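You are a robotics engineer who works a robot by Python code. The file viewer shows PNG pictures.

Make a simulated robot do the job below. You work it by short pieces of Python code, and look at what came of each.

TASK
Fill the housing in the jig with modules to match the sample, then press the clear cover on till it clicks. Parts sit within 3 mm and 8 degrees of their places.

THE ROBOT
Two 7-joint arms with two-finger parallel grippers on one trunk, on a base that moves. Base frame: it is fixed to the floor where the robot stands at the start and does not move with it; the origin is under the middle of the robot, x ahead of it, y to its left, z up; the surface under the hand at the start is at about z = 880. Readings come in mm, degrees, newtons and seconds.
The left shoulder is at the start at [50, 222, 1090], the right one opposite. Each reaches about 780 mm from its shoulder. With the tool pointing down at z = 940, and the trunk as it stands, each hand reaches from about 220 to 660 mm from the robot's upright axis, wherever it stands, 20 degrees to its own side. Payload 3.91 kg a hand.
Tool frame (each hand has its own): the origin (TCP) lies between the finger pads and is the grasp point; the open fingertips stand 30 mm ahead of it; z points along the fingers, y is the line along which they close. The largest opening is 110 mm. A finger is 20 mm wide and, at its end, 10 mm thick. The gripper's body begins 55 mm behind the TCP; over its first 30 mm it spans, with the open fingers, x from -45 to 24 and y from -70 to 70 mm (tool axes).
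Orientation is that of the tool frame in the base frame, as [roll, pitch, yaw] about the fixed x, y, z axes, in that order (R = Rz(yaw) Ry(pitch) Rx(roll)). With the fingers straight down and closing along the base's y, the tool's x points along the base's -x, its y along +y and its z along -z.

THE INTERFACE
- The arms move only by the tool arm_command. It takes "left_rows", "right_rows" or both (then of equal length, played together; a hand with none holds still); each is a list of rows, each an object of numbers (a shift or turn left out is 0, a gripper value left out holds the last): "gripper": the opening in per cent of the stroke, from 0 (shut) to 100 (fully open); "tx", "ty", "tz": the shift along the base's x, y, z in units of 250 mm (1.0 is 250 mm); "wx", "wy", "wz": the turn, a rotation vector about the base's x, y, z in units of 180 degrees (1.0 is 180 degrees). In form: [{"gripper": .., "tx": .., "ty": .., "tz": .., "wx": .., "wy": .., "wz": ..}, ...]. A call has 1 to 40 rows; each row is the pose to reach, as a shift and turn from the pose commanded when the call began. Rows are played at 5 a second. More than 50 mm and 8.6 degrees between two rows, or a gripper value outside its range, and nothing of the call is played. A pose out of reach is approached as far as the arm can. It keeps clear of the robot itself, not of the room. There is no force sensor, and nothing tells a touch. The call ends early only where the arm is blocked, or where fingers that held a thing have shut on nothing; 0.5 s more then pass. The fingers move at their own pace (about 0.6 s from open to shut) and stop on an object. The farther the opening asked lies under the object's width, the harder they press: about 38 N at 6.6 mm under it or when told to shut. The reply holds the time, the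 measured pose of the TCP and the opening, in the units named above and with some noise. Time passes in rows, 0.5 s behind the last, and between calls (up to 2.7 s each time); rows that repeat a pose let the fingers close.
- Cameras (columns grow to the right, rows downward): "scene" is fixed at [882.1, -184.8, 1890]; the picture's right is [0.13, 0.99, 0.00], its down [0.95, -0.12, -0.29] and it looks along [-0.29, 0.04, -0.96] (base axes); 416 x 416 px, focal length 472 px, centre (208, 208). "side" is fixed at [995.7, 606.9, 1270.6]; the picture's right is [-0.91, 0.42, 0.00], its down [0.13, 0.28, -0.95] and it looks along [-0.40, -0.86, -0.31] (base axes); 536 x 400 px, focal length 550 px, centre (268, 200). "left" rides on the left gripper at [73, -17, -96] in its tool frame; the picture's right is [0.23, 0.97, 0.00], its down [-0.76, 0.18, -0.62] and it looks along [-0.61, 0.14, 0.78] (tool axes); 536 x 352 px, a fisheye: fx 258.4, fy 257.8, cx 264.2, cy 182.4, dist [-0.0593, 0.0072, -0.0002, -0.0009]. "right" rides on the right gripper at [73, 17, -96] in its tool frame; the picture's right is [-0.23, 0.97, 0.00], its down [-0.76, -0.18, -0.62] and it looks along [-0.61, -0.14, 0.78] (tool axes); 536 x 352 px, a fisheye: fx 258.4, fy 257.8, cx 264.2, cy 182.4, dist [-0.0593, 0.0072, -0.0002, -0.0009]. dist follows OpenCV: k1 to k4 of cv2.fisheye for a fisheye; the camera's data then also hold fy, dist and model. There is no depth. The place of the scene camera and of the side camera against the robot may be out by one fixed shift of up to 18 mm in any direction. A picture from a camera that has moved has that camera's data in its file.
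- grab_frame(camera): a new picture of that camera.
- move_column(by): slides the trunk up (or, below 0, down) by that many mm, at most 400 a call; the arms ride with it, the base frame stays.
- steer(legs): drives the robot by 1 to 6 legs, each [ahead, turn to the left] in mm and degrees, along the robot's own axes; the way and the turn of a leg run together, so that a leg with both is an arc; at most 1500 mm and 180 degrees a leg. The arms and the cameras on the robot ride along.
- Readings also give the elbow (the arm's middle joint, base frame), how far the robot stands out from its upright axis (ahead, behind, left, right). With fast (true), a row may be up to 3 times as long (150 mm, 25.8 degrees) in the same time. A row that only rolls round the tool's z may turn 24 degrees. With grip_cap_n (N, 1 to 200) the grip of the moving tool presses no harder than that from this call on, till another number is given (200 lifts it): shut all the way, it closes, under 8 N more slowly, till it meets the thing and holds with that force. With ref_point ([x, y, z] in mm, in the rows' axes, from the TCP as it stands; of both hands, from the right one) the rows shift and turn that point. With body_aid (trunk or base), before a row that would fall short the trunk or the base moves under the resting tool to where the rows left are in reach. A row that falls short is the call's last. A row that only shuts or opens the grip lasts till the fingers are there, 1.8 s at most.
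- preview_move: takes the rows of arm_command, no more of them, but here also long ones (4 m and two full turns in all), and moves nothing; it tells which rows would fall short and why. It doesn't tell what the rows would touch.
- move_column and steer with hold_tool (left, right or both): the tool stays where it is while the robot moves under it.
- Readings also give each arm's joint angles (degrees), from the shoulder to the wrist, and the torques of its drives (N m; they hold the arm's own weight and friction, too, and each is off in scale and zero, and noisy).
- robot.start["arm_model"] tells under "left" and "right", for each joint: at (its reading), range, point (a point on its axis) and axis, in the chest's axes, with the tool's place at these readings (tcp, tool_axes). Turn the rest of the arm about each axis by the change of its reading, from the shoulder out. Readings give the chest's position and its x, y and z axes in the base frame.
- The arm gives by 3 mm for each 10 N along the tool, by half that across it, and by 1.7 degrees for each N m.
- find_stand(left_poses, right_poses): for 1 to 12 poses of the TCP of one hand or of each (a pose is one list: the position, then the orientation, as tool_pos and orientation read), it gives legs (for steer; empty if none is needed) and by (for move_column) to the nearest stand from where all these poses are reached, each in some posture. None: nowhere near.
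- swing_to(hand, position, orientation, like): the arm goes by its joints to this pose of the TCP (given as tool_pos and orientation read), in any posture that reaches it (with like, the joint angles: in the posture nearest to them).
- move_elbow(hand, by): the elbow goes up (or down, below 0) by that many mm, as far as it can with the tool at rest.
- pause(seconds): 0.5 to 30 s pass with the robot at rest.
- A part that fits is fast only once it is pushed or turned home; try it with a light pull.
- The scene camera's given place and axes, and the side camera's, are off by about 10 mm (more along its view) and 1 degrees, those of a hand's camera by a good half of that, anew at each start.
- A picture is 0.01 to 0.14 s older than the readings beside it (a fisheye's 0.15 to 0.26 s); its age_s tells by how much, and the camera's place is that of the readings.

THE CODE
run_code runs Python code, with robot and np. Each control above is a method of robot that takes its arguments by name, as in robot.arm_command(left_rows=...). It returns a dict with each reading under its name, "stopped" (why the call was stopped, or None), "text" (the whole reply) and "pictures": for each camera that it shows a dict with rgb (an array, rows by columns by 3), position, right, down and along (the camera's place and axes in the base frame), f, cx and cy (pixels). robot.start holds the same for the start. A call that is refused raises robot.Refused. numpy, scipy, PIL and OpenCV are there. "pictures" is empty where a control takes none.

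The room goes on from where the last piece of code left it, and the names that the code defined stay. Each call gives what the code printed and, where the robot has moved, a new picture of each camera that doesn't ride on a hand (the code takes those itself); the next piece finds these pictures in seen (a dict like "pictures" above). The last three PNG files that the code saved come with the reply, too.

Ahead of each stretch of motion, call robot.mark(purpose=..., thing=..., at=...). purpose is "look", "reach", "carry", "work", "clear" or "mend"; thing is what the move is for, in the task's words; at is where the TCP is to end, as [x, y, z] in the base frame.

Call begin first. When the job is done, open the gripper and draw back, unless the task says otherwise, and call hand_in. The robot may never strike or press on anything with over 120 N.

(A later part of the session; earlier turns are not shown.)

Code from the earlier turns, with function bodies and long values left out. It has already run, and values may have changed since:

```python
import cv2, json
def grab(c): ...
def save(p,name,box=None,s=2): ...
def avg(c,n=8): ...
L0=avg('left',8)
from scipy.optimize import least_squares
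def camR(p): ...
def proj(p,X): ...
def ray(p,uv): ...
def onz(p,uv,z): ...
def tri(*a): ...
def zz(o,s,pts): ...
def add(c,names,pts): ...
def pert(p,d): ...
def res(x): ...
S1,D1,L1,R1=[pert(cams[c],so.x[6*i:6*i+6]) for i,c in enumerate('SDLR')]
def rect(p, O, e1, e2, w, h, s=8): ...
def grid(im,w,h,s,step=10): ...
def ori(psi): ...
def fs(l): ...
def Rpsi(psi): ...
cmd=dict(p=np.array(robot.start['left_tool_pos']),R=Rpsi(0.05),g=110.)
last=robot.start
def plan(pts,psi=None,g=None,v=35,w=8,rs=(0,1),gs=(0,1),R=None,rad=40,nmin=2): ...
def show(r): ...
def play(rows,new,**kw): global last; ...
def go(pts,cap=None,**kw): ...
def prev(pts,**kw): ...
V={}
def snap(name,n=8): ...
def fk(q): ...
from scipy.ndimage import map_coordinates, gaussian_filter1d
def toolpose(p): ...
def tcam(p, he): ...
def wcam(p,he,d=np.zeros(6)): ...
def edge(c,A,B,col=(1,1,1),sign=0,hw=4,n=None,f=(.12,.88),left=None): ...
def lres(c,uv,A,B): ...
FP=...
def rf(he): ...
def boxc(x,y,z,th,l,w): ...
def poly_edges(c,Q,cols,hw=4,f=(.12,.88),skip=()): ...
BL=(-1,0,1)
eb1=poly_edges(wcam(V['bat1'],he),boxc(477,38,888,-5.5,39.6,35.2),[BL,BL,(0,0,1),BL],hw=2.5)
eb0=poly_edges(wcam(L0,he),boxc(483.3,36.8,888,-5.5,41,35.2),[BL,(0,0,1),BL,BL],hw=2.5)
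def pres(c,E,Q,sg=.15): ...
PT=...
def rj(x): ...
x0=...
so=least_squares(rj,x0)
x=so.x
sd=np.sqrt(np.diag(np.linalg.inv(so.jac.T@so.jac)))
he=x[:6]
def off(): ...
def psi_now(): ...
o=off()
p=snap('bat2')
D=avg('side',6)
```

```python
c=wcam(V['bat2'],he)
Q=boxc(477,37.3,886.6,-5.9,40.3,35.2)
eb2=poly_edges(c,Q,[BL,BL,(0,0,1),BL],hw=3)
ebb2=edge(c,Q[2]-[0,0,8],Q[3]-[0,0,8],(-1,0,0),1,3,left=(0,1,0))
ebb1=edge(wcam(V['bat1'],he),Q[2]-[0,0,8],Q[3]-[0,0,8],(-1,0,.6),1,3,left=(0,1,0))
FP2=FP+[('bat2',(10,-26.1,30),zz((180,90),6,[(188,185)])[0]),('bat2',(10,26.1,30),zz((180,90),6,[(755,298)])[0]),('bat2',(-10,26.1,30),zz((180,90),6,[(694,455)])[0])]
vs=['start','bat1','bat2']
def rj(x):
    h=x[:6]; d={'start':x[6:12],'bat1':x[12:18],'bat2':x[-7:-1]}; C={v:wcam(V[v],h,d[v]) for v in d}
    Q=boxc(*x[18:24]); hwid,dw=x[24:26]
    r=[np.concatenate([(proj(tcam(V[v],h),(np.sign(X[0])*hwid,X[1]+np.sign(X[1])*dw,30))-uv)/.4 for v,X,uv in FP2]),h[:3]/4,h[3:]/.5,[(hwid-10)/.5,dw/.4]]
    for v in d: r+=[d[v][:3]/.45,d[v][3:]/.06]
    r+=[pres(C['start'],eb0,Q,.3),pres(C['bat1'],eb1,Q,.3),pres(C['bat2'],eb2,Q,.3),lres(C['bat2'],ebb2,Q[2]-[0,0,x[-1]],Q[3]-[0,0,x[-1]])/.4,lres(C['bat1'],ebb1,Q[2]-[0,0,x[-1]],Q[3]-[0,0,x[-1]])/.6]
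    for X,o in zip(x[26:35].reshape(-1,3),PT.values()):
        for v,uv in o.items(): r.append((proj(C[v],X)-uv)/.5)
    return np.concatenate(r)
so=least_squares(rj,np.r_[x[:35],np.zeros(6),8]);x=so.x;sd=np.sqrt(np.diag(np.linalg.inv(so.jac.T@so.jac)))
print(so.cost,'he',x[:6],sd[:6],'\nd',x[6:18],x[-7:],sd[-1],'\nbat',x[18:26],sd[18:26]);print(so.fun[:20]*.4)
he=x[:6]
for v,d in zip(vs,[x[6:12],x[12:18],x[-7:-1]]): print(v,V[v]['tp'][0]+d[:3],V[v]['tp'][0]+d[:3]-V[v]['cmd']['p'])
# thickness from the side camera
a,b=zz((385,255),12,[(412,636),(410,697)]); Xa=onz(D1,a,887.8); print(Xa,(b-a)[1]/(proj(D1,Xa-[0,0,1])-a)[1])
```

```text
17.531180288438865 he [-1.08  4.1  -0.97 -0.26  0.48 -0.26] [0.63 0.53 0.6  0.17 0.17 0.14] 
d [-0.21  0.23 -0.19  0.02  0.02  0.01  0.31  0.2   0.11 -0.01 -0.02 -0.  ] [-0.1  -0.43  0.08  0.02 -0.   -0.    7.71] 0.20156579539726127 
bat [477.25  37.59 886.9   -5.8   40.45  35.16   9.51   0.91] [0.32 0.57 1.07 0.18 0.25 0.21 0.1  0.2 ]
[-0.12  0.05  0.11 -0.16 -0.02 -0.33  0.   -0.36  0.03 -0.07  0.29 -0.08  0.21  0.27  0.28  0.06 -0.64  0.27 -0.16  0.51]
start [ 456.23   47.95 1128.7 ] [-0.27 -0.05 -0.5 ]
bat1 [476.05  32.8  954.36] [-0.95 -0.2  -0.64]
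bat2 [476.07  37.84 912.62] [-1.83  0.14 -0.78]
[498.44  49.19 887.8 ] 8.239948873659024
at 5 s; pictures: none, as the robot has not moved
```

```python
def grip(g,cap=None,n=1):
    return play([dict(gripper=g/1.1)]*n,dict(g=g),**({} if cap is None else dict(grip_cap_n=cap)))
grip(25,cap=25)
p=snap('bat3'); save(p,'a.png',(180,90,350,200),6)
for r_ in [590,595,600,610]:
    print(r_,end=' ');prev([[50+r_,222,925]],psi=30)
save(V['bat2'],'b.png',(380,0,536,260),4)
save(V['bat1'],'c.png',(380,0,536,260),4)
```

```text
t 5.6 stopped None pos [475.7, 38.3, 912.9] ori [179.9, 0.0, -95.8] w 39.3 | pos-cmd [-2.2  0.6 -0.5]
  q [104.3, 15.5, -107.5, 83.1, -74.3, 78.6, -31.9] tau [14.68, 0.04, 4.85, -0.72, 0.07, 0.01, -0.04] elbow [331.7, 282.9, 1154.6] base [-0.5, -4.5, -0.3] chest [1.0, 0.3, 1089.6]
cam in tool [ 73.03 -18.1  -97.13] [ 22.77  97.37   0.03 -76.2   17.84 -62.25 -60.62  14.15  78.26]
590 10 left hand would fall short: row 10 (row 10: the arm is stretched; short by 3.0 mm and 0.0 degrees; no clear posture reaches the last pose from here; it does with the base 100.0 mm ahead and 0.0 to the left; it does with the tool turned by [6.0, -14.0, 0.0] degrees about the base axes; with body_aid the robot looks for a place from which the rows are in reach)
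595 10 left hand would fall short: row 9, 10 (row 9: the arm is stretched; short by 4.0 mm and 0.0 degrees; no clear posture reaches the last pose from here; it does with the base 100.0 mm ahead and 0.0 to the left; it does with the tool turned by [12.0, -27.0, 0.0] degrees about the base axes; with body_aid the robot looks for a place from which the rows are in reach)
600 10 left hand would fall short: row 9, 10 (row 9: joint 4 at its end (1 is at the shoulder); short by 11.0 mm and 1.0 degrees; no clear posture reaches the last pose from here; it does with the base 100.0 mm ahead and 0.0 to the left; it does with the tool turned by [12.0, -27.0, 0.0] degrees about the base axes; with body_aid the robot looks for a place from which the rows are in reach)
610 10 left hand would fall short: row 8, 9, 10 (row 8: the arm is stretched; short by 5.0 mm and 0.0 degrees; no clear posture reaches the last pose from here; it does with the base 100.0 mm ahead and 0.0 to the left; it does with the tool turned by [12.0, -27.0, 0.0] degrees about the base axes; with body_aid the robot looks for a place from which the rows are in reach)
at 6 s; pictures: scene, side, a.png, b.png, c.png
```

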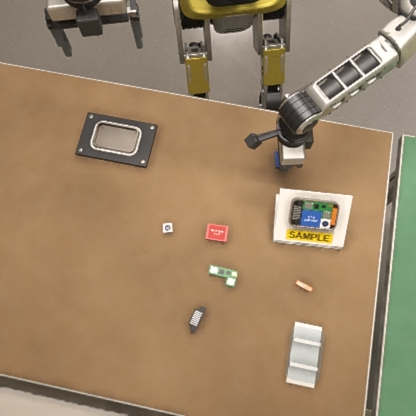

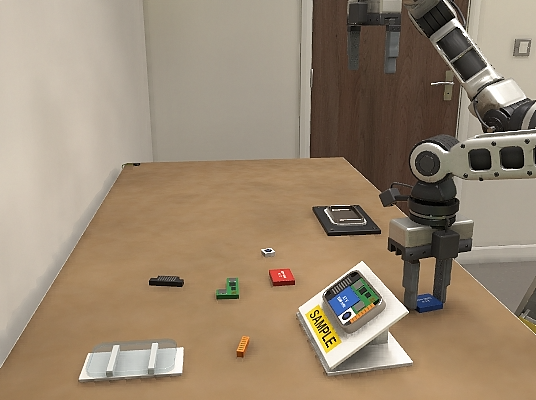

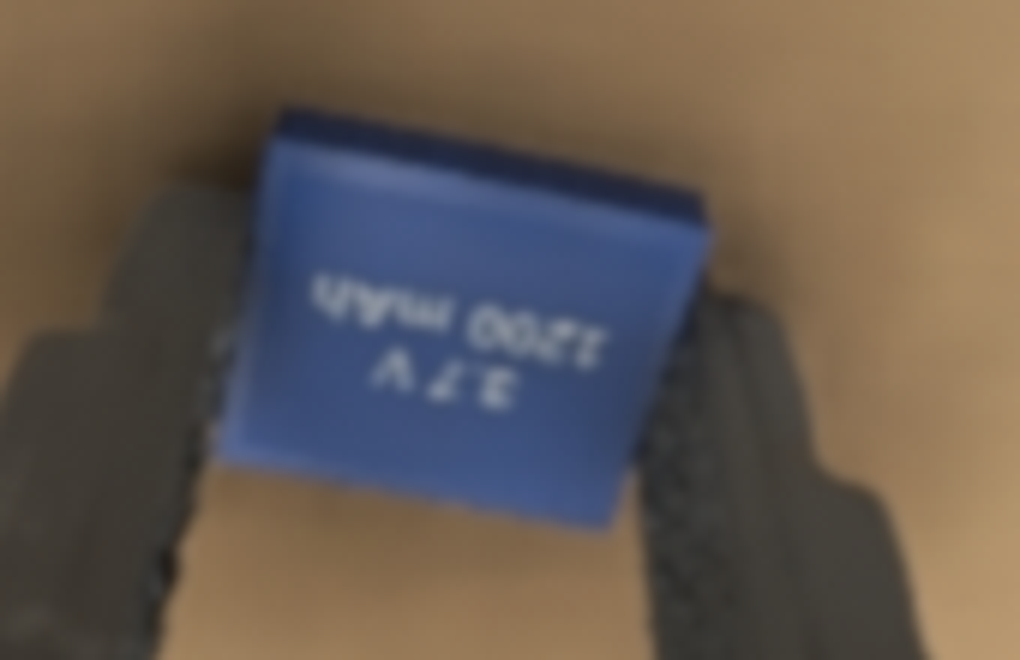

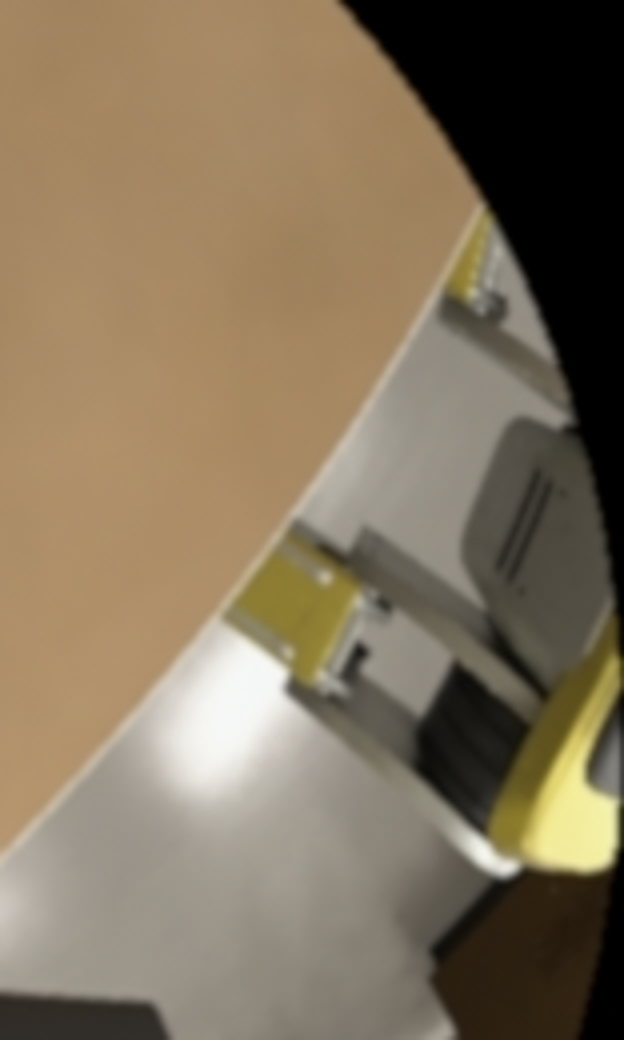

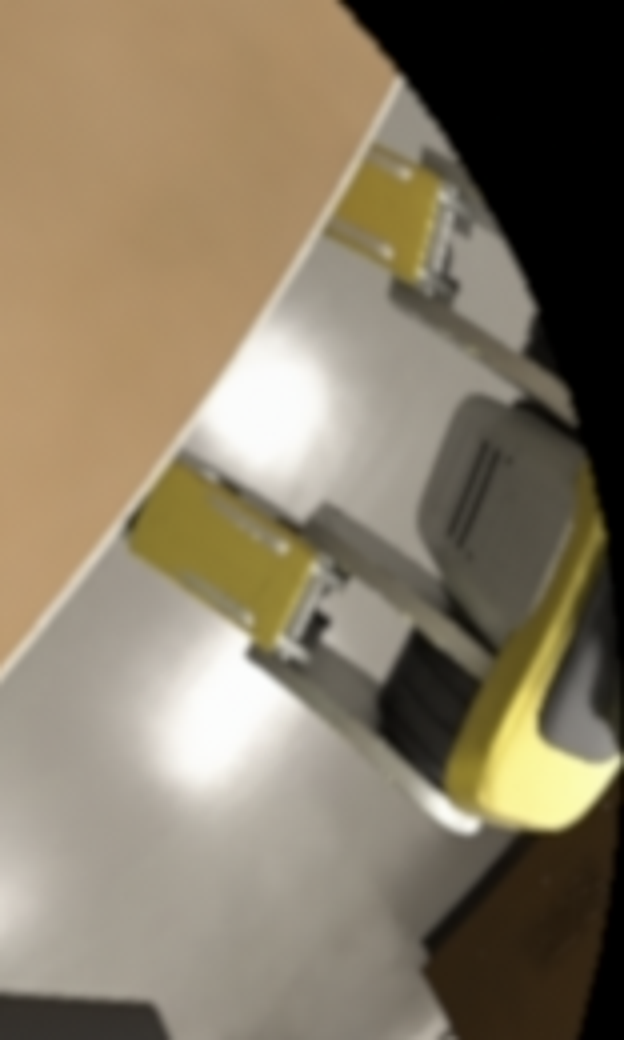

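```python
c1=wcam(V['bat1'],he)
z1=lambda q: zz((380,0),4,[q])[0]; zs=lambda q: zz((150,0),6,[q])[0]
print('yellow FL',tri((c1,z1((450,780))),(S1,zs((785,62)))))
print('battery slot',tri((c1,z1((450,545))),(S1,zs((555,180)))))
print('shin top outer',tri((c1,z1((278,645))),(S1,zs((810,292)))))
print('knee outer',tri((c1,z1((250,652))),(S1,zs((838,310)))))
for q in [(610,775),(560,828),(465,828),(590,760),(540,720)]:
    d=ray(c1,z1(q)); print(q,[c1['position']+d*(y-c1['position'][1])/d[1] for y in (110,140,170)])
for q in [(500,95),(250,108),(185,30),(140,10),(520,30)]: print(q,[onz(S1,zs(q),z) for z in (780,830,880)])
```

```text
yellow FL (array([ 11.23, 121.93, 811.52]), [array([ 0.18, -0.23]), array([0.23, 0.04])])
battery slot (array([ -2.84,  27.92, 728.79]), [array([ 0.78, -2.21]), array([ 1.79, -0.25])])
shin top outer (array([ 34.11, 147.46, 669.82]), [array([-0.79,  0.86]), array([-0.93, -0.24])])
knee outer (array([ 32.91, 165.45, 650.22]), [array([-0.74,  0.7 ]), array([-0.81, -0.27])])
(610, 775) [array([-288.75,  110.  ,  790.67]), array([-442.22,  140.  ,  738.34]), array([-595.69,  170.  ,  686.01])]
(560, 828) [array([-65.78, 110.  , 856.73]), array([-174.83,  140.  ,  817.55]), array([-283.88,  170.  ,  778.38])]
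(465, 828) [array([ 70.78, 110.  , 863.58]), array([-11.06, 140.  , 825.77]), array([-92.91, 170.  , 787.96])]
(590, 760) [array([-260.43,  110.  ,  777.7 ]), array([-408.26,  140.  ,  722.78]), array([-556.09,  170.  ,  667.86])]
(540, 720) [array([-207.09,  110.  ,  742.54]), array([-344.29,  140.  ,  680.62]), array([-481.49,  170.  ,  618.7 ])]
(500, 95) [array([-13.76,  -5.02, 780.  ]), array([ 26.54, -13.14, 830.  ]), array([ 66.84, -21.27, 880.  ])]
(250, 108) [array([ -22.06, -121.92,  780.  ]), array([  18.62, -124.76,  830.  ]), array([  59.29, -127.61,  880.  ])]
(185, 30) [array([ -69.9 , -147.19,  780.  ]), array([ -27.06, -148.89,  830.  ]), array([  15.78, -150.59,  880.  ])]
(140, 10) [array([ -84.11, -167.05,  780.  ]), array([ -40.63, -167.86,  830.  ]), array([   2.85, -168.66,  880.  ])]
(520, 30) [array([-48.89,   9.61, 780.  ]), array([ -7.  ,   0.82, 830.  ]), array([ 34.89,  -7.96, 880.  ])]
at 6 s; pictures: none, as the robot has not moved
```

```python
robot.mark(purpose='carry',thing='blue battery module',at=[385,-347,925])
go([[476,38,965],[395,36,1025]],psi=135,rs=(.05,1),w=8.4)
p=snap('bat4'); save(p,'a.png')
if last['left_width']>37:
    last=robot.steer(legs=[[90,0],[60,-58]]); print(last['text'])
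    p=snap('jig1'); save(p,'b.png')
    R2=avg('right',6); save(R2,'c.png')
```

```text
t 10.1 stopped None pos [393.4, 34.8, 1025.5] ori [179.9, 0.0, 39.0] w 39.3 | pos-cmd [-1.6 -1.2  0.5]
  q [131.5, 16.7, -115.7, 99.1, -51.5, 75.4, 107.0] tau [12.14, 1.42, 3.83, -2.54, -0.1, 0.01, 0.02] elbow [272.0, 288.1, 1275.4] base [-0.5, -4.5, -0.3] chest [0.3, -0.9, 1090.3]
cam in tool [ 73.08 -16.82 -97.83] [ 22.81  97.36   0.08 -76.26  17.91 -62.16 -60.53  14.12  78.33]
t: 13.8
left_tool_pos: [375.4, -347.0, 1025.8]
left_orientation: [180.0, 0.0, -19.9]
left_width: 39.3
left_joint angles: [131.4, 16.6, -115.7, 98.8, -51.6, 75.5, 106.8]
left_joint torques: [11.28, 0.95, 4.32, -2.34, 0.0, -0.01, 0.01]
left_elbow: [529.4, -110.4, 1273.8]
right_tool_pos: [74.3, -488.7, 1226.9]
right_orientation: [-180.0, 0.0, 121.2]
right_width: 110.1
right_joint angles: [-13.8, 137.7, 43.3, 85.5, -42.6, 109.2, -151.3]
right_joint torques: [8.09, 6.53, 3.85, -3.39, -0.17, 0.13, -0.05]
right_elbow: [-148.7, -346.6, 1310.0]
trunk travel left (down, up): [-332.0, 151.0]
robot x, y, heading: [141.2, -31.8, -58.4]
stands out: [463.0, 293.0, 354.0, 486.0]
chest position: [139.6, -27.9, 1090.2]
chest axes: [[0.5184, -0.8551, 0.0001], [0.8551, 0.5184, -0.0003], [0.0002, 0.0002, 1.0]]
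cam in tool [ 70.78 -16.58 -96.4 ] [ 22.72  97.38  -0.07 -76.18  17.73 -62.31 -60.67  14.22  78.22]
at 14 s; pictures: scene, side, a.png, b.png, c.png
```

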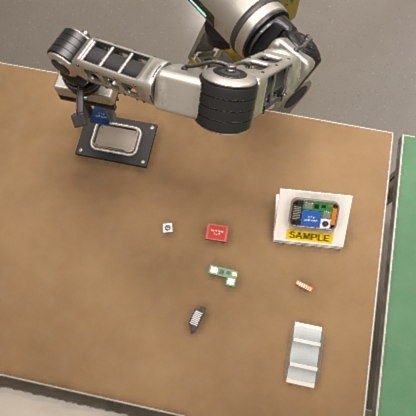

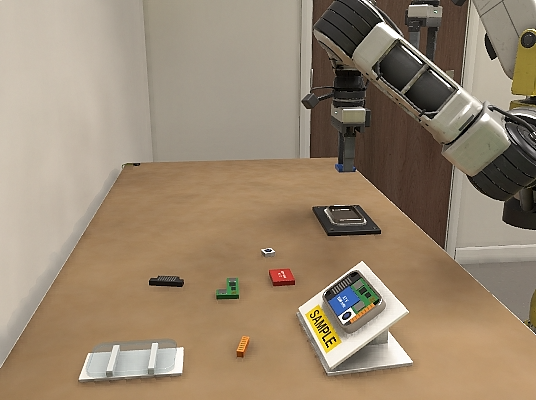

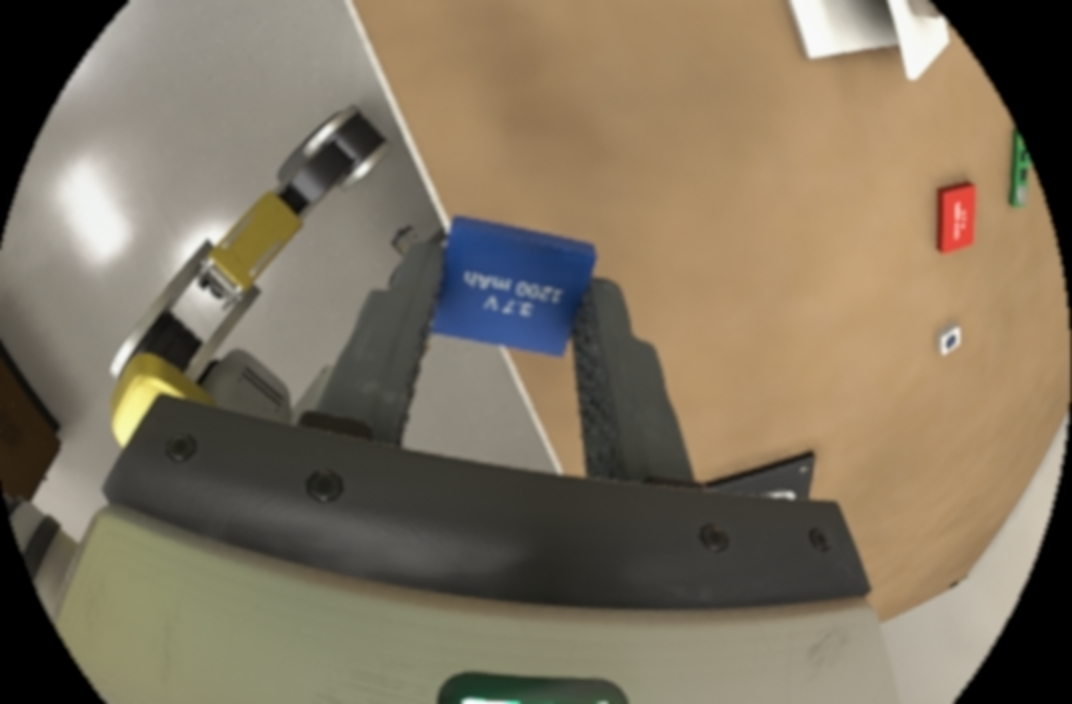

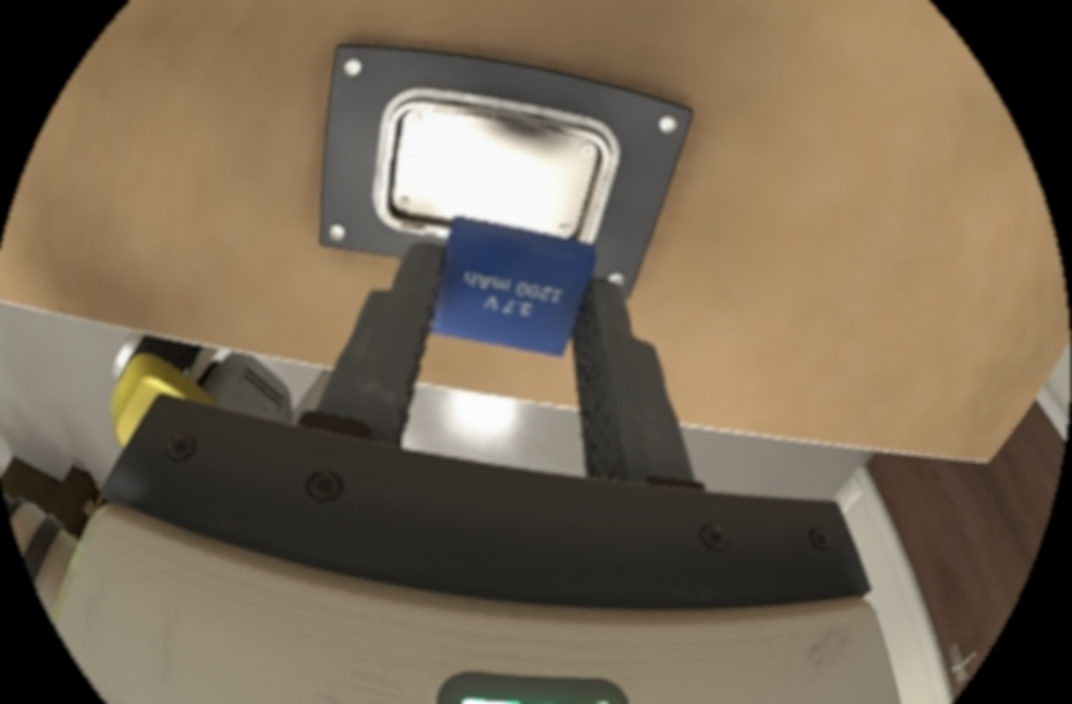

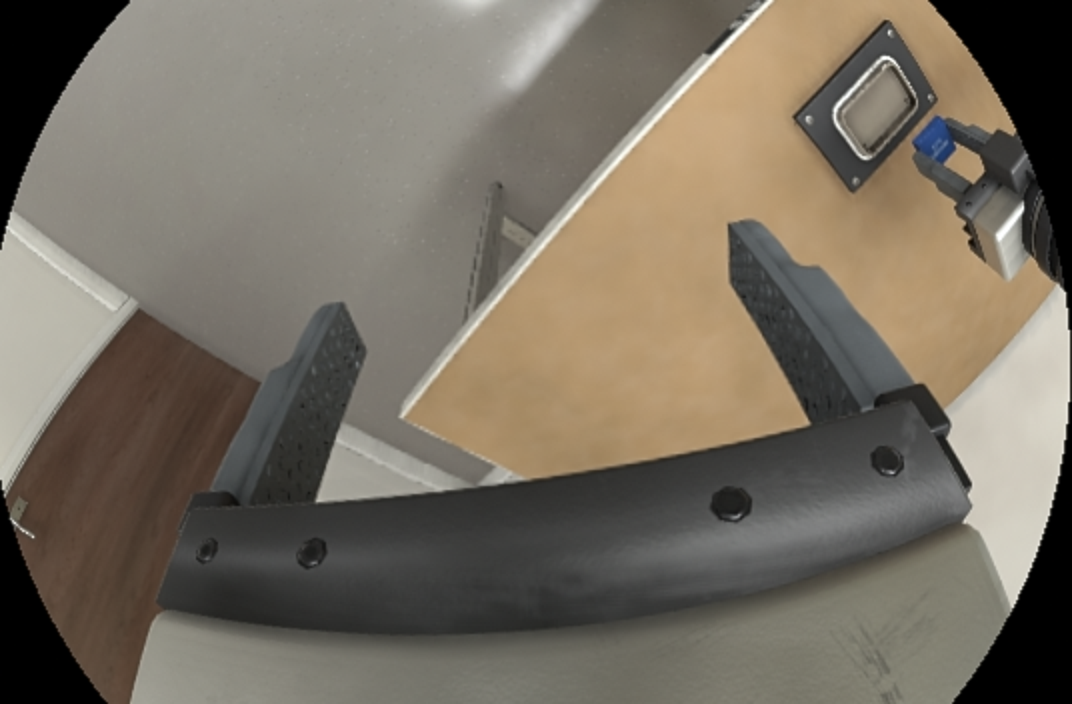

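```python
cmd['p']=np.array(last['left_tool_pos']); cmd['R']=Rpsi(160.1); V['jig1']['cmd']=dict(cmd)
def ab(th): 
    t=np.radians(th); return np.array([-np.sin(t),np.cos(t),0]),np.array([np.cos(t),np.sin(t),0])
ea,eb=ab(-18.9)
c=wcam(V['jig1'],he)
save(c,'a.png',(150,10,360,160),6)
save(grid(rect(c,[377,-340,892],ea,eb,180,120,7),180,120,7),'b.png',s=1)
print(onz(c,[(176.5,33.5),(334,62),(168.5,116.3)],890))
```

```text
[[ 444.09 -280.53  890.  ]
 [ 397.05 -420.05  890.  ]
 [ 361.33 -252.3   890.  ]]
at 14 s; pictures: a.png, b.png
```

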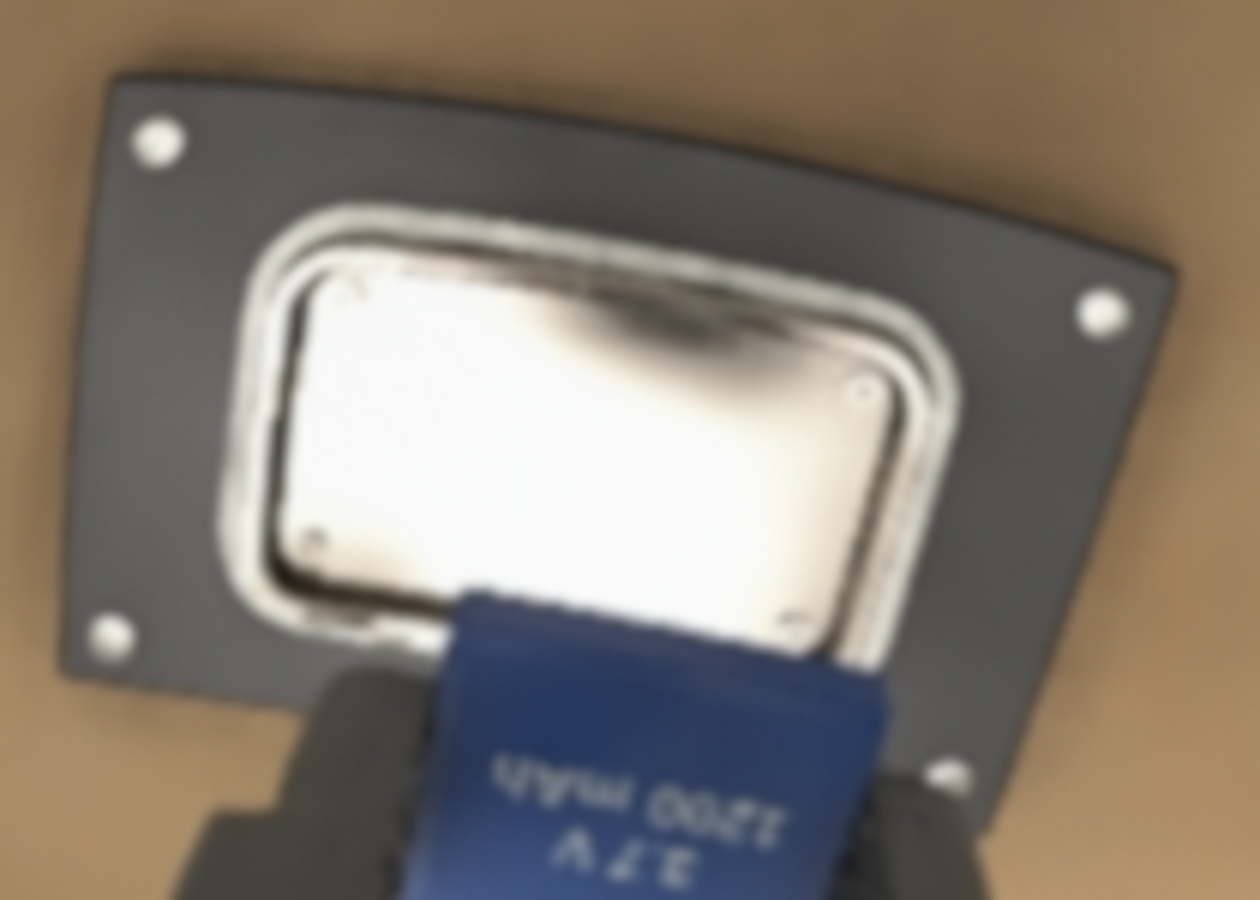

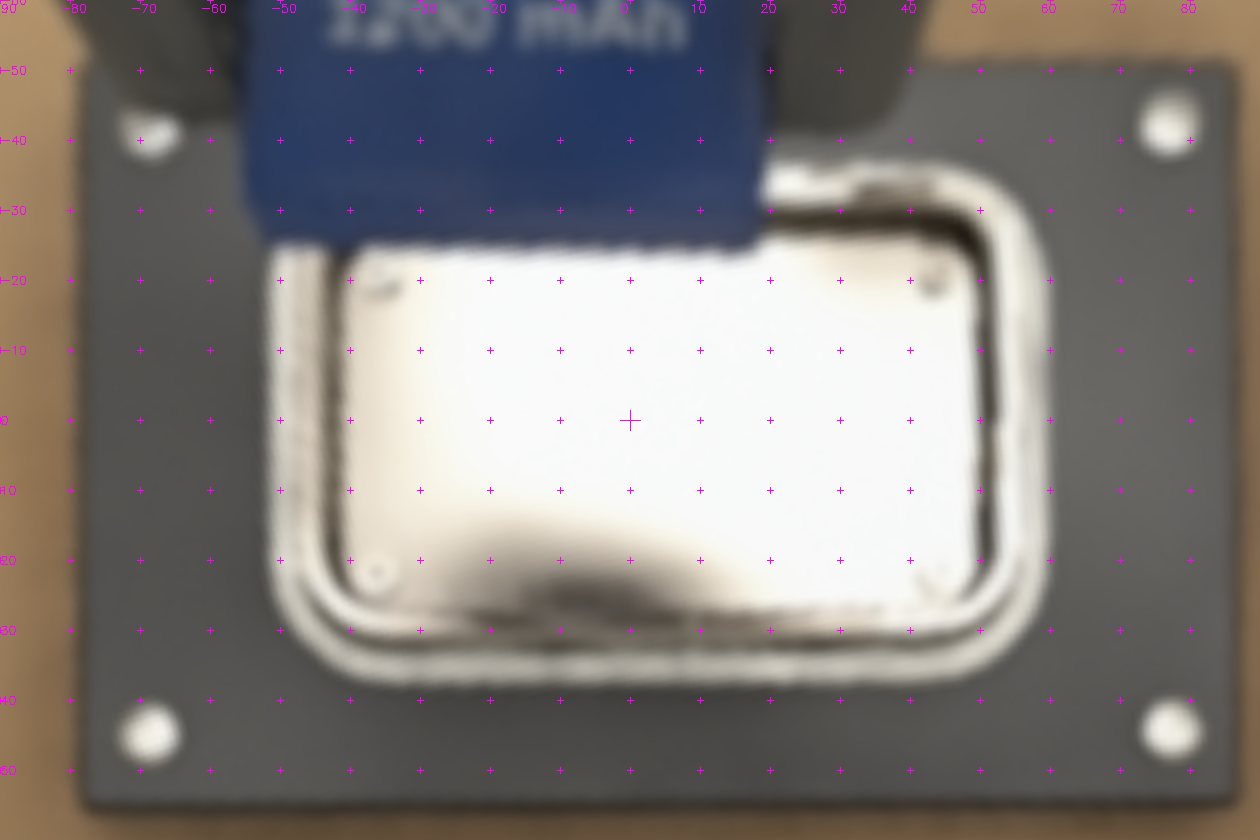

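```python
J=np.array([379.2,-336.2,0]); thJ=-18.7; ea,eb=ab(thJ)
T=J-3.5*ea+7*eb
go([T+[0,0,970],T+[0,0,944]],psi=1.2,v=25)
p=snap('jig2'); c=wcam(p,he)
save(c,'a.png',(90,0,430,230),3.5)
save(grid(rect(c,J+[0,0,899],ea,eb,180,120,7),180,120,7),'b.png',s=1)
D=avg('side',6);save(D,'c.png',(305,180,390,245),12)
```

```text
t 15.3 stopped None pos [383.9, -341.3, 944.4] ori [-179.8, 0.0, -18.9] w 39.3 | pos-cmd [-0.81  0.46  0.4 ]
  q [124.7, 16.7, -121.9, 104.4, -59.8, 65.2, 111.3] tau [12.77, 1.04, 3.95, -1.35, -0.03, -0.06, 0.01] elbow [542.5, -126.9, 1245.9] base [141.1, -31.8, -58.4] chest [139.4, -28.1, 1090.2]
cam in tool [ 72.07 -16.13 -95.64] [ 22.58  97.42   0.06 -76.23  17.71 -62.25 -60.66  14.01  78.26]
at 15 s; pictures: scene, side, a.png, b.png, c.png
```

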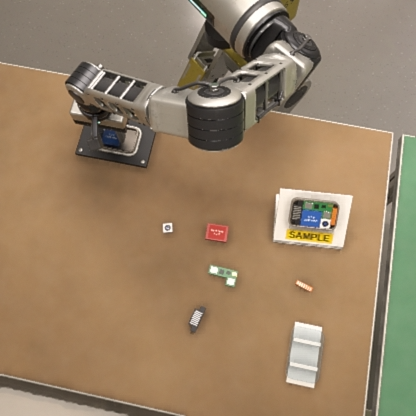

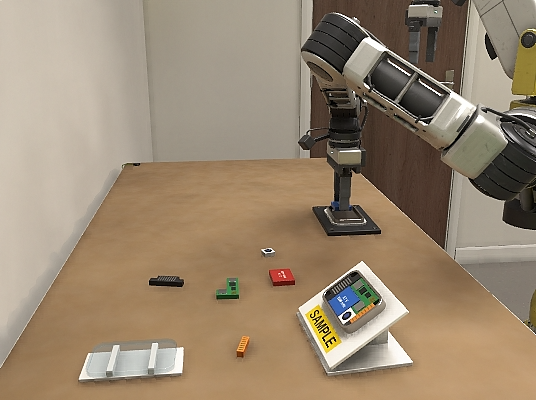

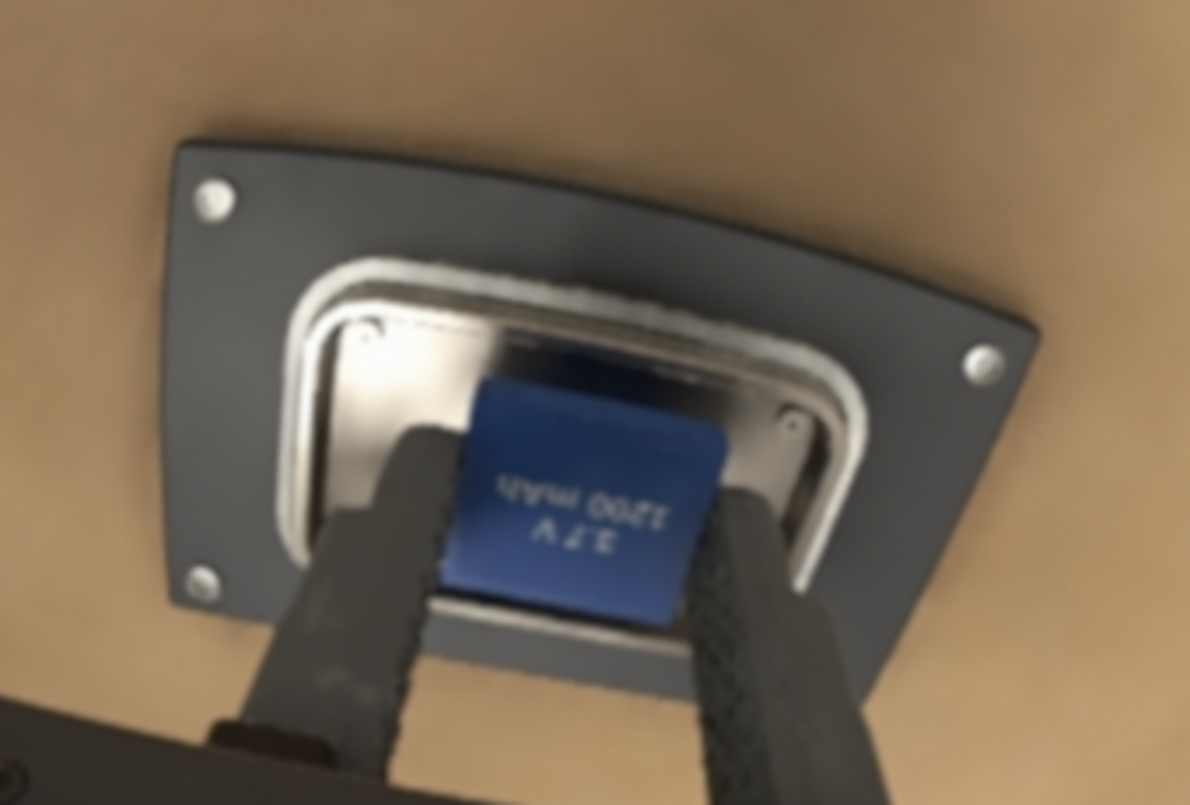

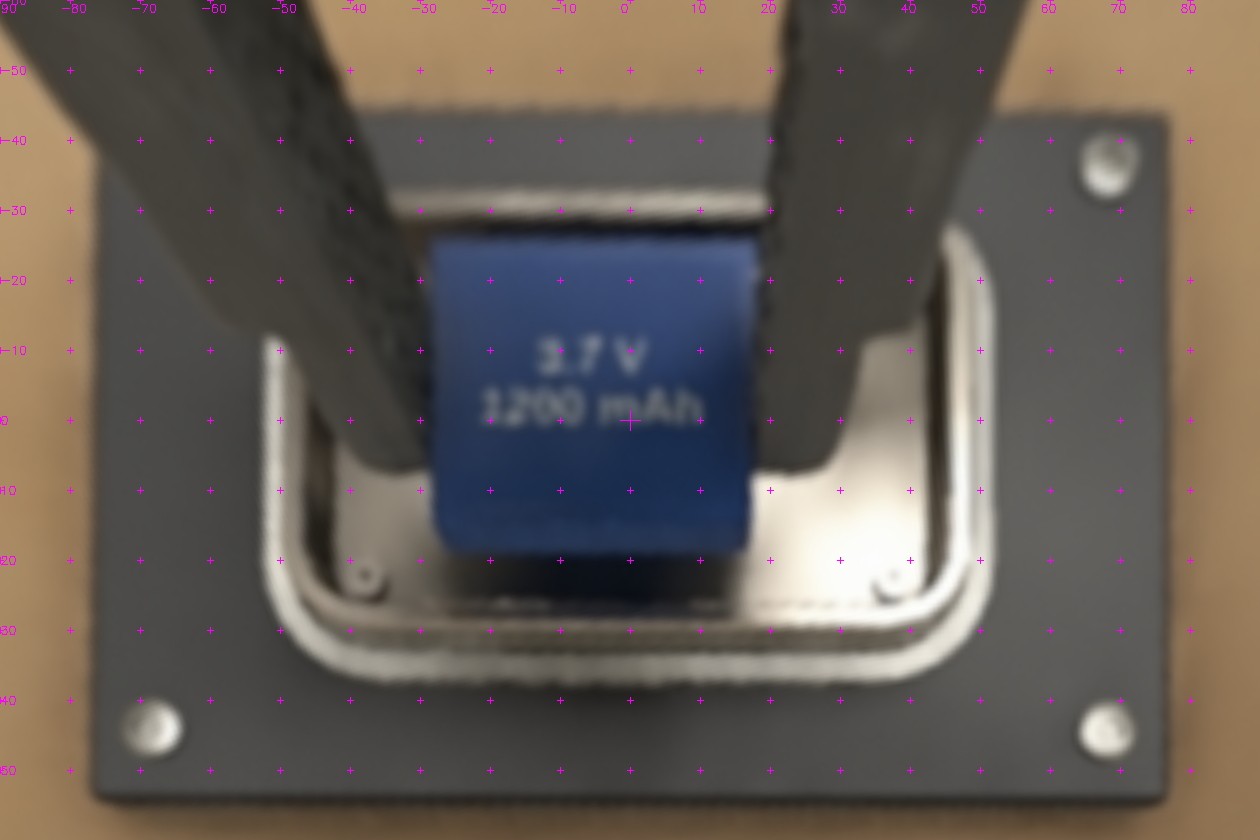

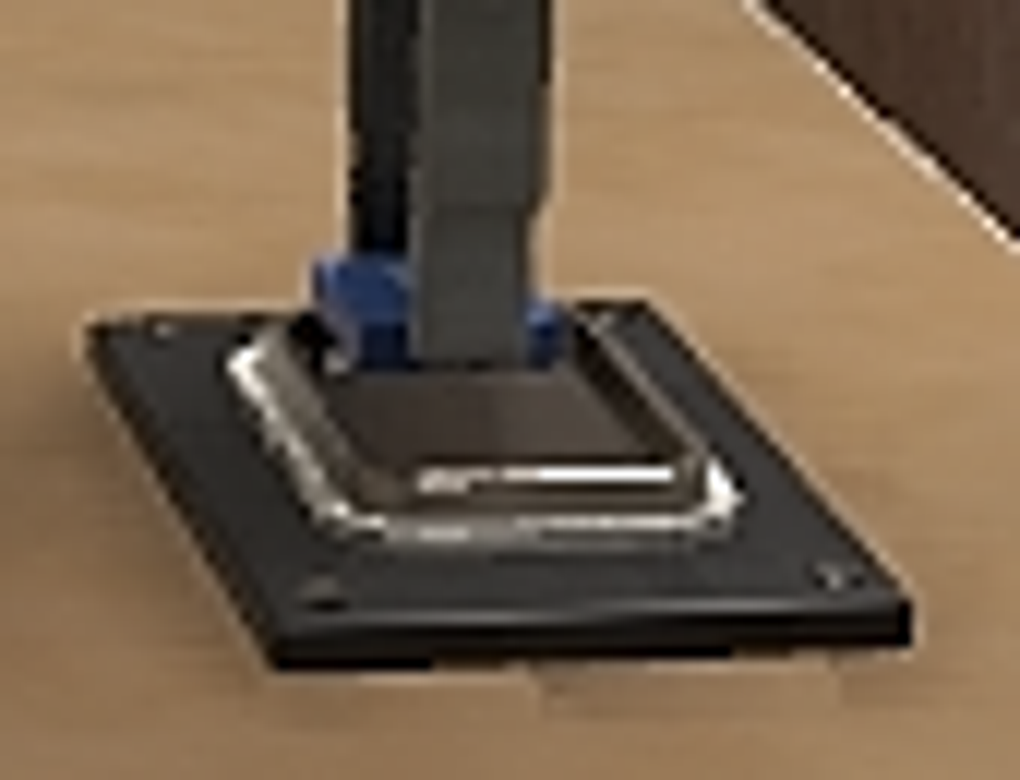

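```python
def jw(X,Jp):   # jig frame (a,b,z) -> world
    ea,eb=ab(Jp[3]); X=np.asarray(X,float)
    return np.array(Jp[:3])+X[...,0:1]*ea+X[...,1:2]*eb+X[...,2:3]*np.array([0,0,1.])
def wj(X,Jp):
    ea,eb=ab(Jp[3]); d=np.asarray(X,float)-np.array(Jp[:3]); return np.stack([d@ea,d@eb,d[...,2]],-1)
def prof(c,Jp,axis,rng,span,z,col=(1/3,1/3,1/3)):
    s=np.arange(rng[0],rng[1],.05); t=np.linspace(*span,25); Sg,Tg=np.meshgrid(s,t)
    X=np.stack([Sg,Tg,0*Sg+z] if axis=='a' else [Tg,Sg,0*Sg+z],-1)
    uv=proj(c,jw(X,Jp))-.5
    return s,map_coordinates(c['rgb']@np.array(col),[uv[...,1],uv[...,0]],order=1).mean(0)
def peaks(s,y,thr=8):
    g=gaussian_filter1d(y,5,order=1)/.05; a=np.abs(g)
    return [(round(float(s[i]),2),int(g[i])) for i in range(8,len(s)-8) if a[i]>thr and a[i]==a[i-8:i+9].max()]
Jp=np.array([379.2,-336.2,888,-18.7])
for v,spa,spb in [('jig1',(-10,12),(23,30)),('jig2',(10,17),(-15,12))]:
    c=wcam(V[v],he); print(v,wj(c['position'],Jp))
    print(' a',peaks(*prof(c,Jp,'a',(-90,90),spa,13)))
    print(' b',peaks(*prof(c,Jp,'b',(-60,62),spb,13)))
print(peaks(*prof(c,Jp,'b',(15,62),(-33,-28),13),4));print(peaks(*prof(c,Jp,'b',(15,62),(17,30),13),4))
save(grid(rect(c,J+[0,0,901],ea,eb,116,84,11),116,84,11,5),'a.png',s=1)
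```

```text
jig1 [ -0.24  71.07 236.08]
 a [(-80.35, -14), (-53.5, 47), (-46.55, -37), (-43.45, 46), (43.65, -67), (46.25, 64), (49.45, -15), (53.2, -36), (80.15, 10)]
 b [(-37.1, 12), (-32.95, 30), (-27.25, -35), (-23.0, 51), (27.45, -14), (31.25, -50), (34.0, 39), (37.85, -43), (53.9, -12), (56.05, 13)]
jig2 [  8.55  77.73 154.34]
 a [(-75.85, -22), (-51.35, 72), (-48.95, -40), (-45.95, -42), (-41.35, 39), (-27.75, -38), (17.35, 90), (41.95, -89), (45.2, 87), (47.85, -45), (49.3, 12), (51.25, -58), (74.65, -8), (76.35, 18)]
 b [(-42.9, -15), (-30.95, 30), (-27.65, -50), (-24.45, 28), (-5.5, -9), (-2.85, 11), (1.5, -16), (19.95, -17), (26.55, 13), (29.2, 33), (30.9, -17), (34.25, 35), (37.95, -34), (53.8, -17), (55.6, 16)]
[(28.85, 7), (30.6, -18), (33.95, 31), (37.65, -45), (53.8, -20), (55.55, 14), (58.85, 6)]
[(26.4, -10), (27.7, 10), (30.15, -71), (34.2, 51), (37.75, -57), (53.9, -21), (55.65, 16), (59.2, 6)]
at 15 s; pictures: a.png
```

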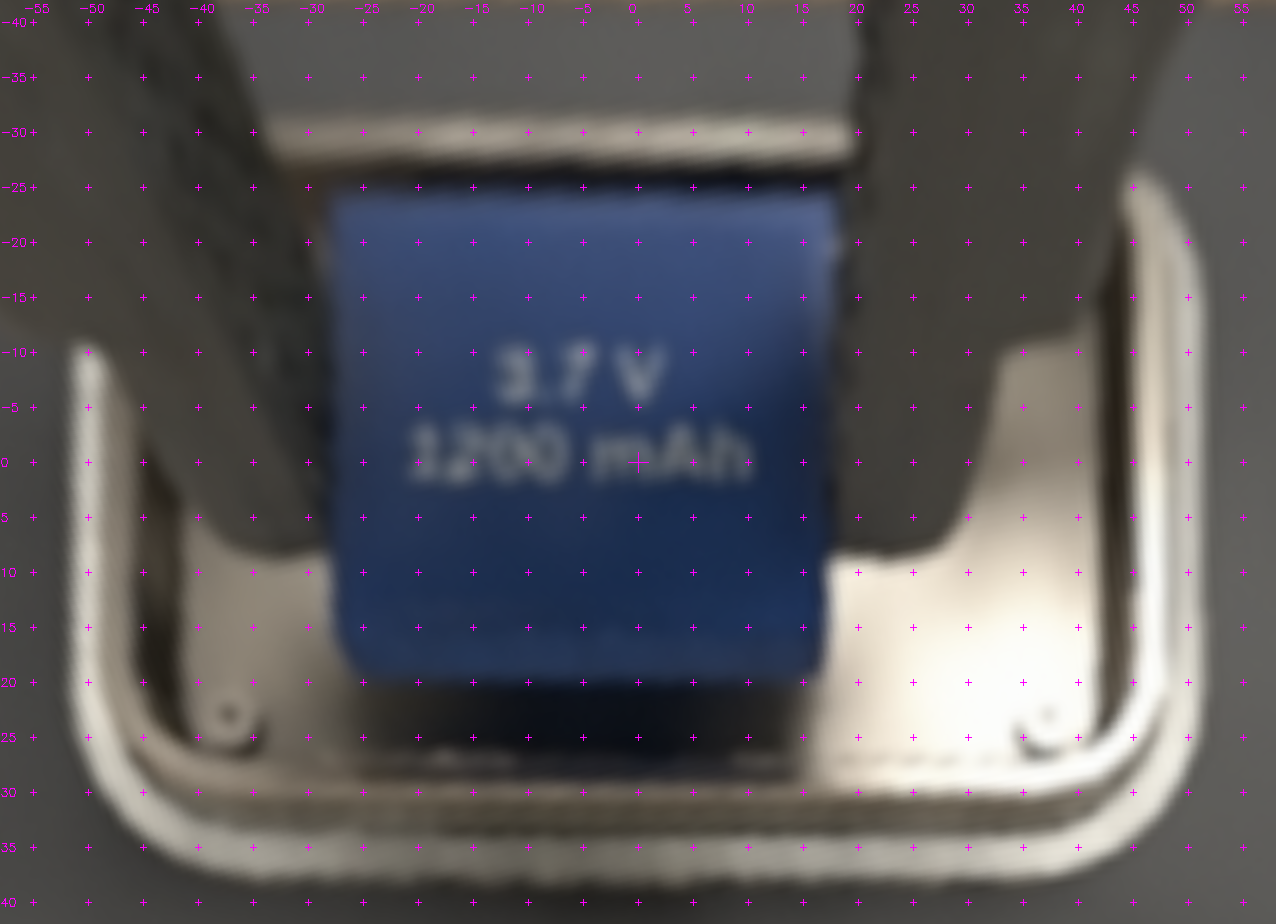

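```python
M=dict(PA=84,PB=54,tP=9,BA=74,BB=44,zb=1.5,NA=54,NB=36,zn=5,OA=48.5,OB=30.6,IA=45.6,IB=27.6,zr=13,zf=2)
LUM=(1/3,1/3,1/3)
def blob(c,X,r=4.0):
    u=proj(c,X); rp=r*c['f']/np.linalg.norm(X-c['position']); im=c['rgb'].mean(2)
    yy,xx=np.mgrid[:im.shape[0],:im.shape[1]]+.5
    for k in (2.0,1.6,1.45,1.45):
        d=np.hypot(xx-u[0],yy-u[1]); m=d<rp*k; 
        if m.sum()<5: return None
        bg=np.median(im[(d>=rp*1.4)&(d<rp*1.9)]); w=np.clip((im-bg-12)/25,0,1)*m
        if w.sum()<3: return None
        u=np.array([(w*xx).sum(),(w*yy).sum()])/w.sum()
    return u
def occl(p,part=None):
    """mask of pixels hidden by gripper (and held part: list of tool-frame points)"""
    c=tcam(p,he); m=np.zeros(p['rgb'].shape[:2],np.uint8); w=p['read']['left_width']/2
    for s in (-1,1):
        for y1,z0,z1 in [(11.5,30,-55),(19,8,-55),(26,-40,-55)]:
            P=[(x,s*(w+y),z) for x in (-11,13 if z0<30 else 10) for y in (0,y1) for z in (z0,z1)]
            cv2.fillConvexPoly(m,cv2.convexHull(proj(c,P).astype(np.int32)),1)
    if part is not None: cv2.fillConvexPoly(m,cv2.convexHull(proj(c,part).astype(np.int32)),1)
    cv2.fillPoly(m,[np.array([(78,195),(200,222),(310,239),(420,249),(460,352),(20,352)])],1)
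    yy,xx=np.mgrid[:352,:536]; m[np.hypot(xx-264,yy-182)>262]=1; m[:2]=1
    return cv2.dilate(m,np.ones((11,11),np.uint8))
def vis(m,uv):
    uv=np.asarray(uv).reshape(-1,2); i=np.clip(uv.astype(int),0,[535,351]); return uv[m[i[:,1],i[:,0]]==0]
def jseg(key,M):
    kind,ax,s,face=key
    A,B,z={'P':(M['PA'],M['PB'],-M['tP'] if face else 0),'N':(M['NA'],M['NB'],M['zn']),'I':(M['IA'],M['IB'],M['zr']),'O':(M['OA'],M['OB'],M['zr']),'F':(M['IA'],M['IB'],M['zf'])}[kind]
    la,lb=(80,50) if kind=='P' else (34,16)
    return np.array([(s*A,-lb,z),(s*A,lb,z)] if ax=='a' else [(-la,s*B,z),(la,s*B,z)],float)
def jmeas(p,c,Jp,part=None,kinds='PNIOF',hw=3):
    m=occl(p,part); cj=wj(c['position'],Jp); E={};Bo={}
    for ax in 'ab':
        for s in (-1,1):
            out=ab(Jp[3])[0 if ax=='a' else 1]*s; cc=cj[0 if ax=='a' else 1]*s
            def ms(kind,sg,face=False,col=LUM,h=hw):
                key=(kind,ax,s,face); A,B=jw(jseg(key,M),Jp); L=np.linalg.norm(A-B)
                e=vis(m,edge(c,A,B,col,sg,h,n=int(L/8),f=(0,1),left=out))
                if len(e): E[key]=e
            half=M['PA' if ax=='a' else 'PB']; sl=(M['OA' if ax=='a' else 'OB']-cc)/cj[2]
            if 'P' in kinds: ms('P',1,cc>half,(1,0,0))
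            if 'N' in kinds and .02<sl<.42: ms('N',-1)
            if 'I' in kinds and sl>.22: ms('I',1,h=2.5)
            if 'F' in kinds and sl>.22: ms('F',-1,h=2.5)
            if 'O' in kinds and (sl>.7 or sl<-.15): ms('O',-1,h=2.5)
    for sa in (-1,1):
        for sb in (-1,1):
            X=jw([sa*M['BA'],sb*M['BB'],M['zb']],Jp)
            if len(vis(cv2.dilate(m,np.ones((5,5),np.uint8)),proj(c,X))):
                u=blob(c,X)
                if u is not None: Bo[(sa,sb)]=u
    return E,Bo
def jres(c,meas,Jp,M):
    E,Bo=meas; r=[lres(c,e,*jw(jseg(k,M),Jp))/(.3 if k[0]=='P' else .5) for k,e in E.items()]
    r+=[(proj(c,jw([k[0]*M['BA'],k[1]*M['BB'],M['zb']],Jp))-u)/.25 for k,u in Bo.items()]
    return np.concatenate(r)
def cub(x0,x1,y0,y1,z0,z1): return np.array([(x,y,z) for x in (x0,x1) for y in (y0,y1) for z in (z0,z1)],float)
JV={}
for v in ['jig1','jig2']: JV[v]=jmeas(V[v],wcam(V[v],he),Jp,cub(-18,18,-20,20,26,34))
def jba(verbose=True):
    global Jp,he
    ks=list(M); vs=list(JV)
    def r(x):
        h=x[:6];Jq=x[6:10];Mq=dict(zip(ks,x[10:10+len(ks)]));D=x[10+len(ks):].reshape(-1,6)
        o=[heW@(h-he0),(x[10:10+len(ks)]-np.array(list(M.values())))/3,[(Jq[2]-Mq['tP']-879)/1.5]]
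        for v,d in zip(vs,D): o+=[d[:3]/.6,d[3:]/.1,jres(wcam(V[v],h,d),JV[v],Jq,Mq)]
        return np.concatenate(o)
    s=least_squares(r,np.r_[he,Jp,list(M.values()),np.zeros(6*len(vs))],loss='soft_l1',f_scale=1.5); x=s.x; sd=np.sqrt(np.diag(np.linalg.inv(s.jac.T@s.jac)))
    he=x[:6];Jp=x[6:10];M.update(zip(ks,x[10:10+len(ks)]))
    print('cost',s.cost,len(s.fun),'he',he,sd[:6],'J',Jp,sd[6:10]);print({k:(round(float(M[k]),2),round(float(e),2)) for k,e in zip(ks,sd[10:])})
    for v,d in zip(vs,x[10+len(ks):].reshape(-1,6)):
        V[v]['d']=d; c=wcam(V[v],he,d); print(v,d,'tcp in jig',wj(V[v]['tp'][0]+d[:3],Jp))
        if verbose: print('   ',{''.join(map(str,k[:3])):(len(e),round(float(lres(c,e,*jw(jseg(k,M),Jp)).mean()),2)) for k,e in JV[v][0].items()},[proj(c,jw([k[0]*M['BA'],k[1]*M['BB'],M['zb']],Jp))-u for k,u in JV[v][1].items()])
he0=he.copy(); heW=np.linalg.cholesky(np.linalg.inv(np.linalg.inv(so.jac.T@so.jac)[:6,:6])).T
jba()
for v in ['jig1','jig2']: JV[v]=jmeas(V[v],wcam(V[v],he,V[v]['d']),Jp,cub(-18,18,-20,20,26,34))
jba()
```

```text
cost 25.258772834024395 174 he [-0.51  4.32 -0.98 -0.18  0.29 -0.23] [0.57 0.41 0.59 0.12 0.15 0.13] J [ 375.9  -335.47  880.41  -18.75] [1.05 0.52 1.76 0.15]
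{'PA': (87.53, 0.74), 'PB': (56.69, 0.57), 'tP': (0.97, 1.78), 'BA': (75.69, 0.6), 'BB': (44.83, 0.37), 'zb': (2.94, 0.42), 'NA': (56.72, 0.7), 'NB': (36.0, 3.0), 'zn': (6.14, 1.67), 'OA': (48.5, 3.0), 'OB': (32.53, 0.28), 'IA': (47.78, 0.45), 'IB': (28.87, 0.44), 'zr': (13.53, 0.45), 'zf': (1.0, 1.01)}
jig1 [-1.06 -0.03 -0.42 -0.    0.08 -0.06] tcp in jig [-11.68   0.92 144.12]
    {'Pa-1': (11, 0.03), 'Na-1': (3, 0.08), 'Pa1': (12, 0.0), 'Na1': (3, 0.01), 'Pb-1': (2, 0.05), 'Ib-1': (2, 0.33), 'Fb-1': (2, -0.36), 'Pb1': (19, 0.05), 'Ob1': (4, -0.3)} [array([ 0.3 , -0.03]), array([ 0.1 , -0.06]), array([ 0.03, -0.15])]
jig2 [ 1.06  0.03  0.34  0.04 -0.02  0.06] tcp in jig [-2.94  9.78 63.08]
    {'Pa-1': (9, 0.03), 'Na-1': (2, 0.08), 'Ia-1': (1, 0.39), 'Fa-1': (1, -0.19), 'Pa1': (12, 0.04), 'Na1': (3, 0.08), 'Ia1': (1, -0.49), 'Fa1': (2, 0.31), 'Pb-1': (7, 0.01), 'Ob-1': (5, -0.02), 'Pb1': (19, -0.03), 'Ob1': (8, 0.03)} [array([0.24, 0.2 ]), array([ 0.3 , -0.03]), array([0.15, 0.05])]
cost 19.256135430115293 179 he [-0.6   4.26 -0.98 -0.2   0.31 -0.23] [0.56 0.41 0.58 0.12 0.15 0.13] J [ 375.37 -335.37  878.79  -18.74] [1.03 0.52 1.58 0.15]
{'PA': (88.22, 0.66), 'PB': (57.26, 0.51), 'tP': (-0.57, 1.56), 'BA': (76.23, 0.55), 'BB': (45.13, 0.34), 'zb': (3.12, 0.4), 'NA': (57.15, 0.63), 'NB': (36.0, 3.0), 'zn': (6.28, 1.58), 'OA': (48.5, 3.0), 'OB': (32.78, 0.27), 'IA': (48.3, 0.39), 'IB': (28.98, 0.44), 'zr': (13.79, 0.41), 'zf': (0.46, 0.99)}
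jig1 [-1.07 -0.06 -0.09  0.    0.07 -0.06] tcp in jig [-11.64   1.45 146.07]
    {'Pa-1': (11, 0.03), 'Na-1': (4, 0.07), 'Pa1': (12, 0.0), 'Na1': (4, 0.01), 'Pb-1': (1, 0.21), 'Ib-1': (2, 0.26), 'Fb-1': (1, -0.65), 'Pb1': (20, 0.03), 'Ob1': (5, -0.15)} [array([0.28, 0.01]), array([ 0.1 , -0.03]), array([ 0.03, -0.1 ])]
jig2 [ 1.07  0.06  0.04  0.02 -0.02  0.06] tcp in jig [-2.83 10.31 64.4 ]
    {'Pa-1': (9, 0.03), 'Na-1': (2, 0.06), 'Ia-1': (1, 0.14), 'Fa-1': (1, -0.06), 'Pa1': (12, 0.04), 'Na1': (4, 0.07), 'Ia1': (2, -0.23), 'Fa1': (2, 0.29), 'Pb-1': (7, -0.01), 'Ob-1': (5, -0.01), 'Pb1': (20, -0.01), 'Ob1': (8, -0.02)} [array([0.28, 0.16]), array([ 0.29, -0.03]), array([0.15, 0.04])]
at 15 s; pictures: none, as the robot has not moved
```

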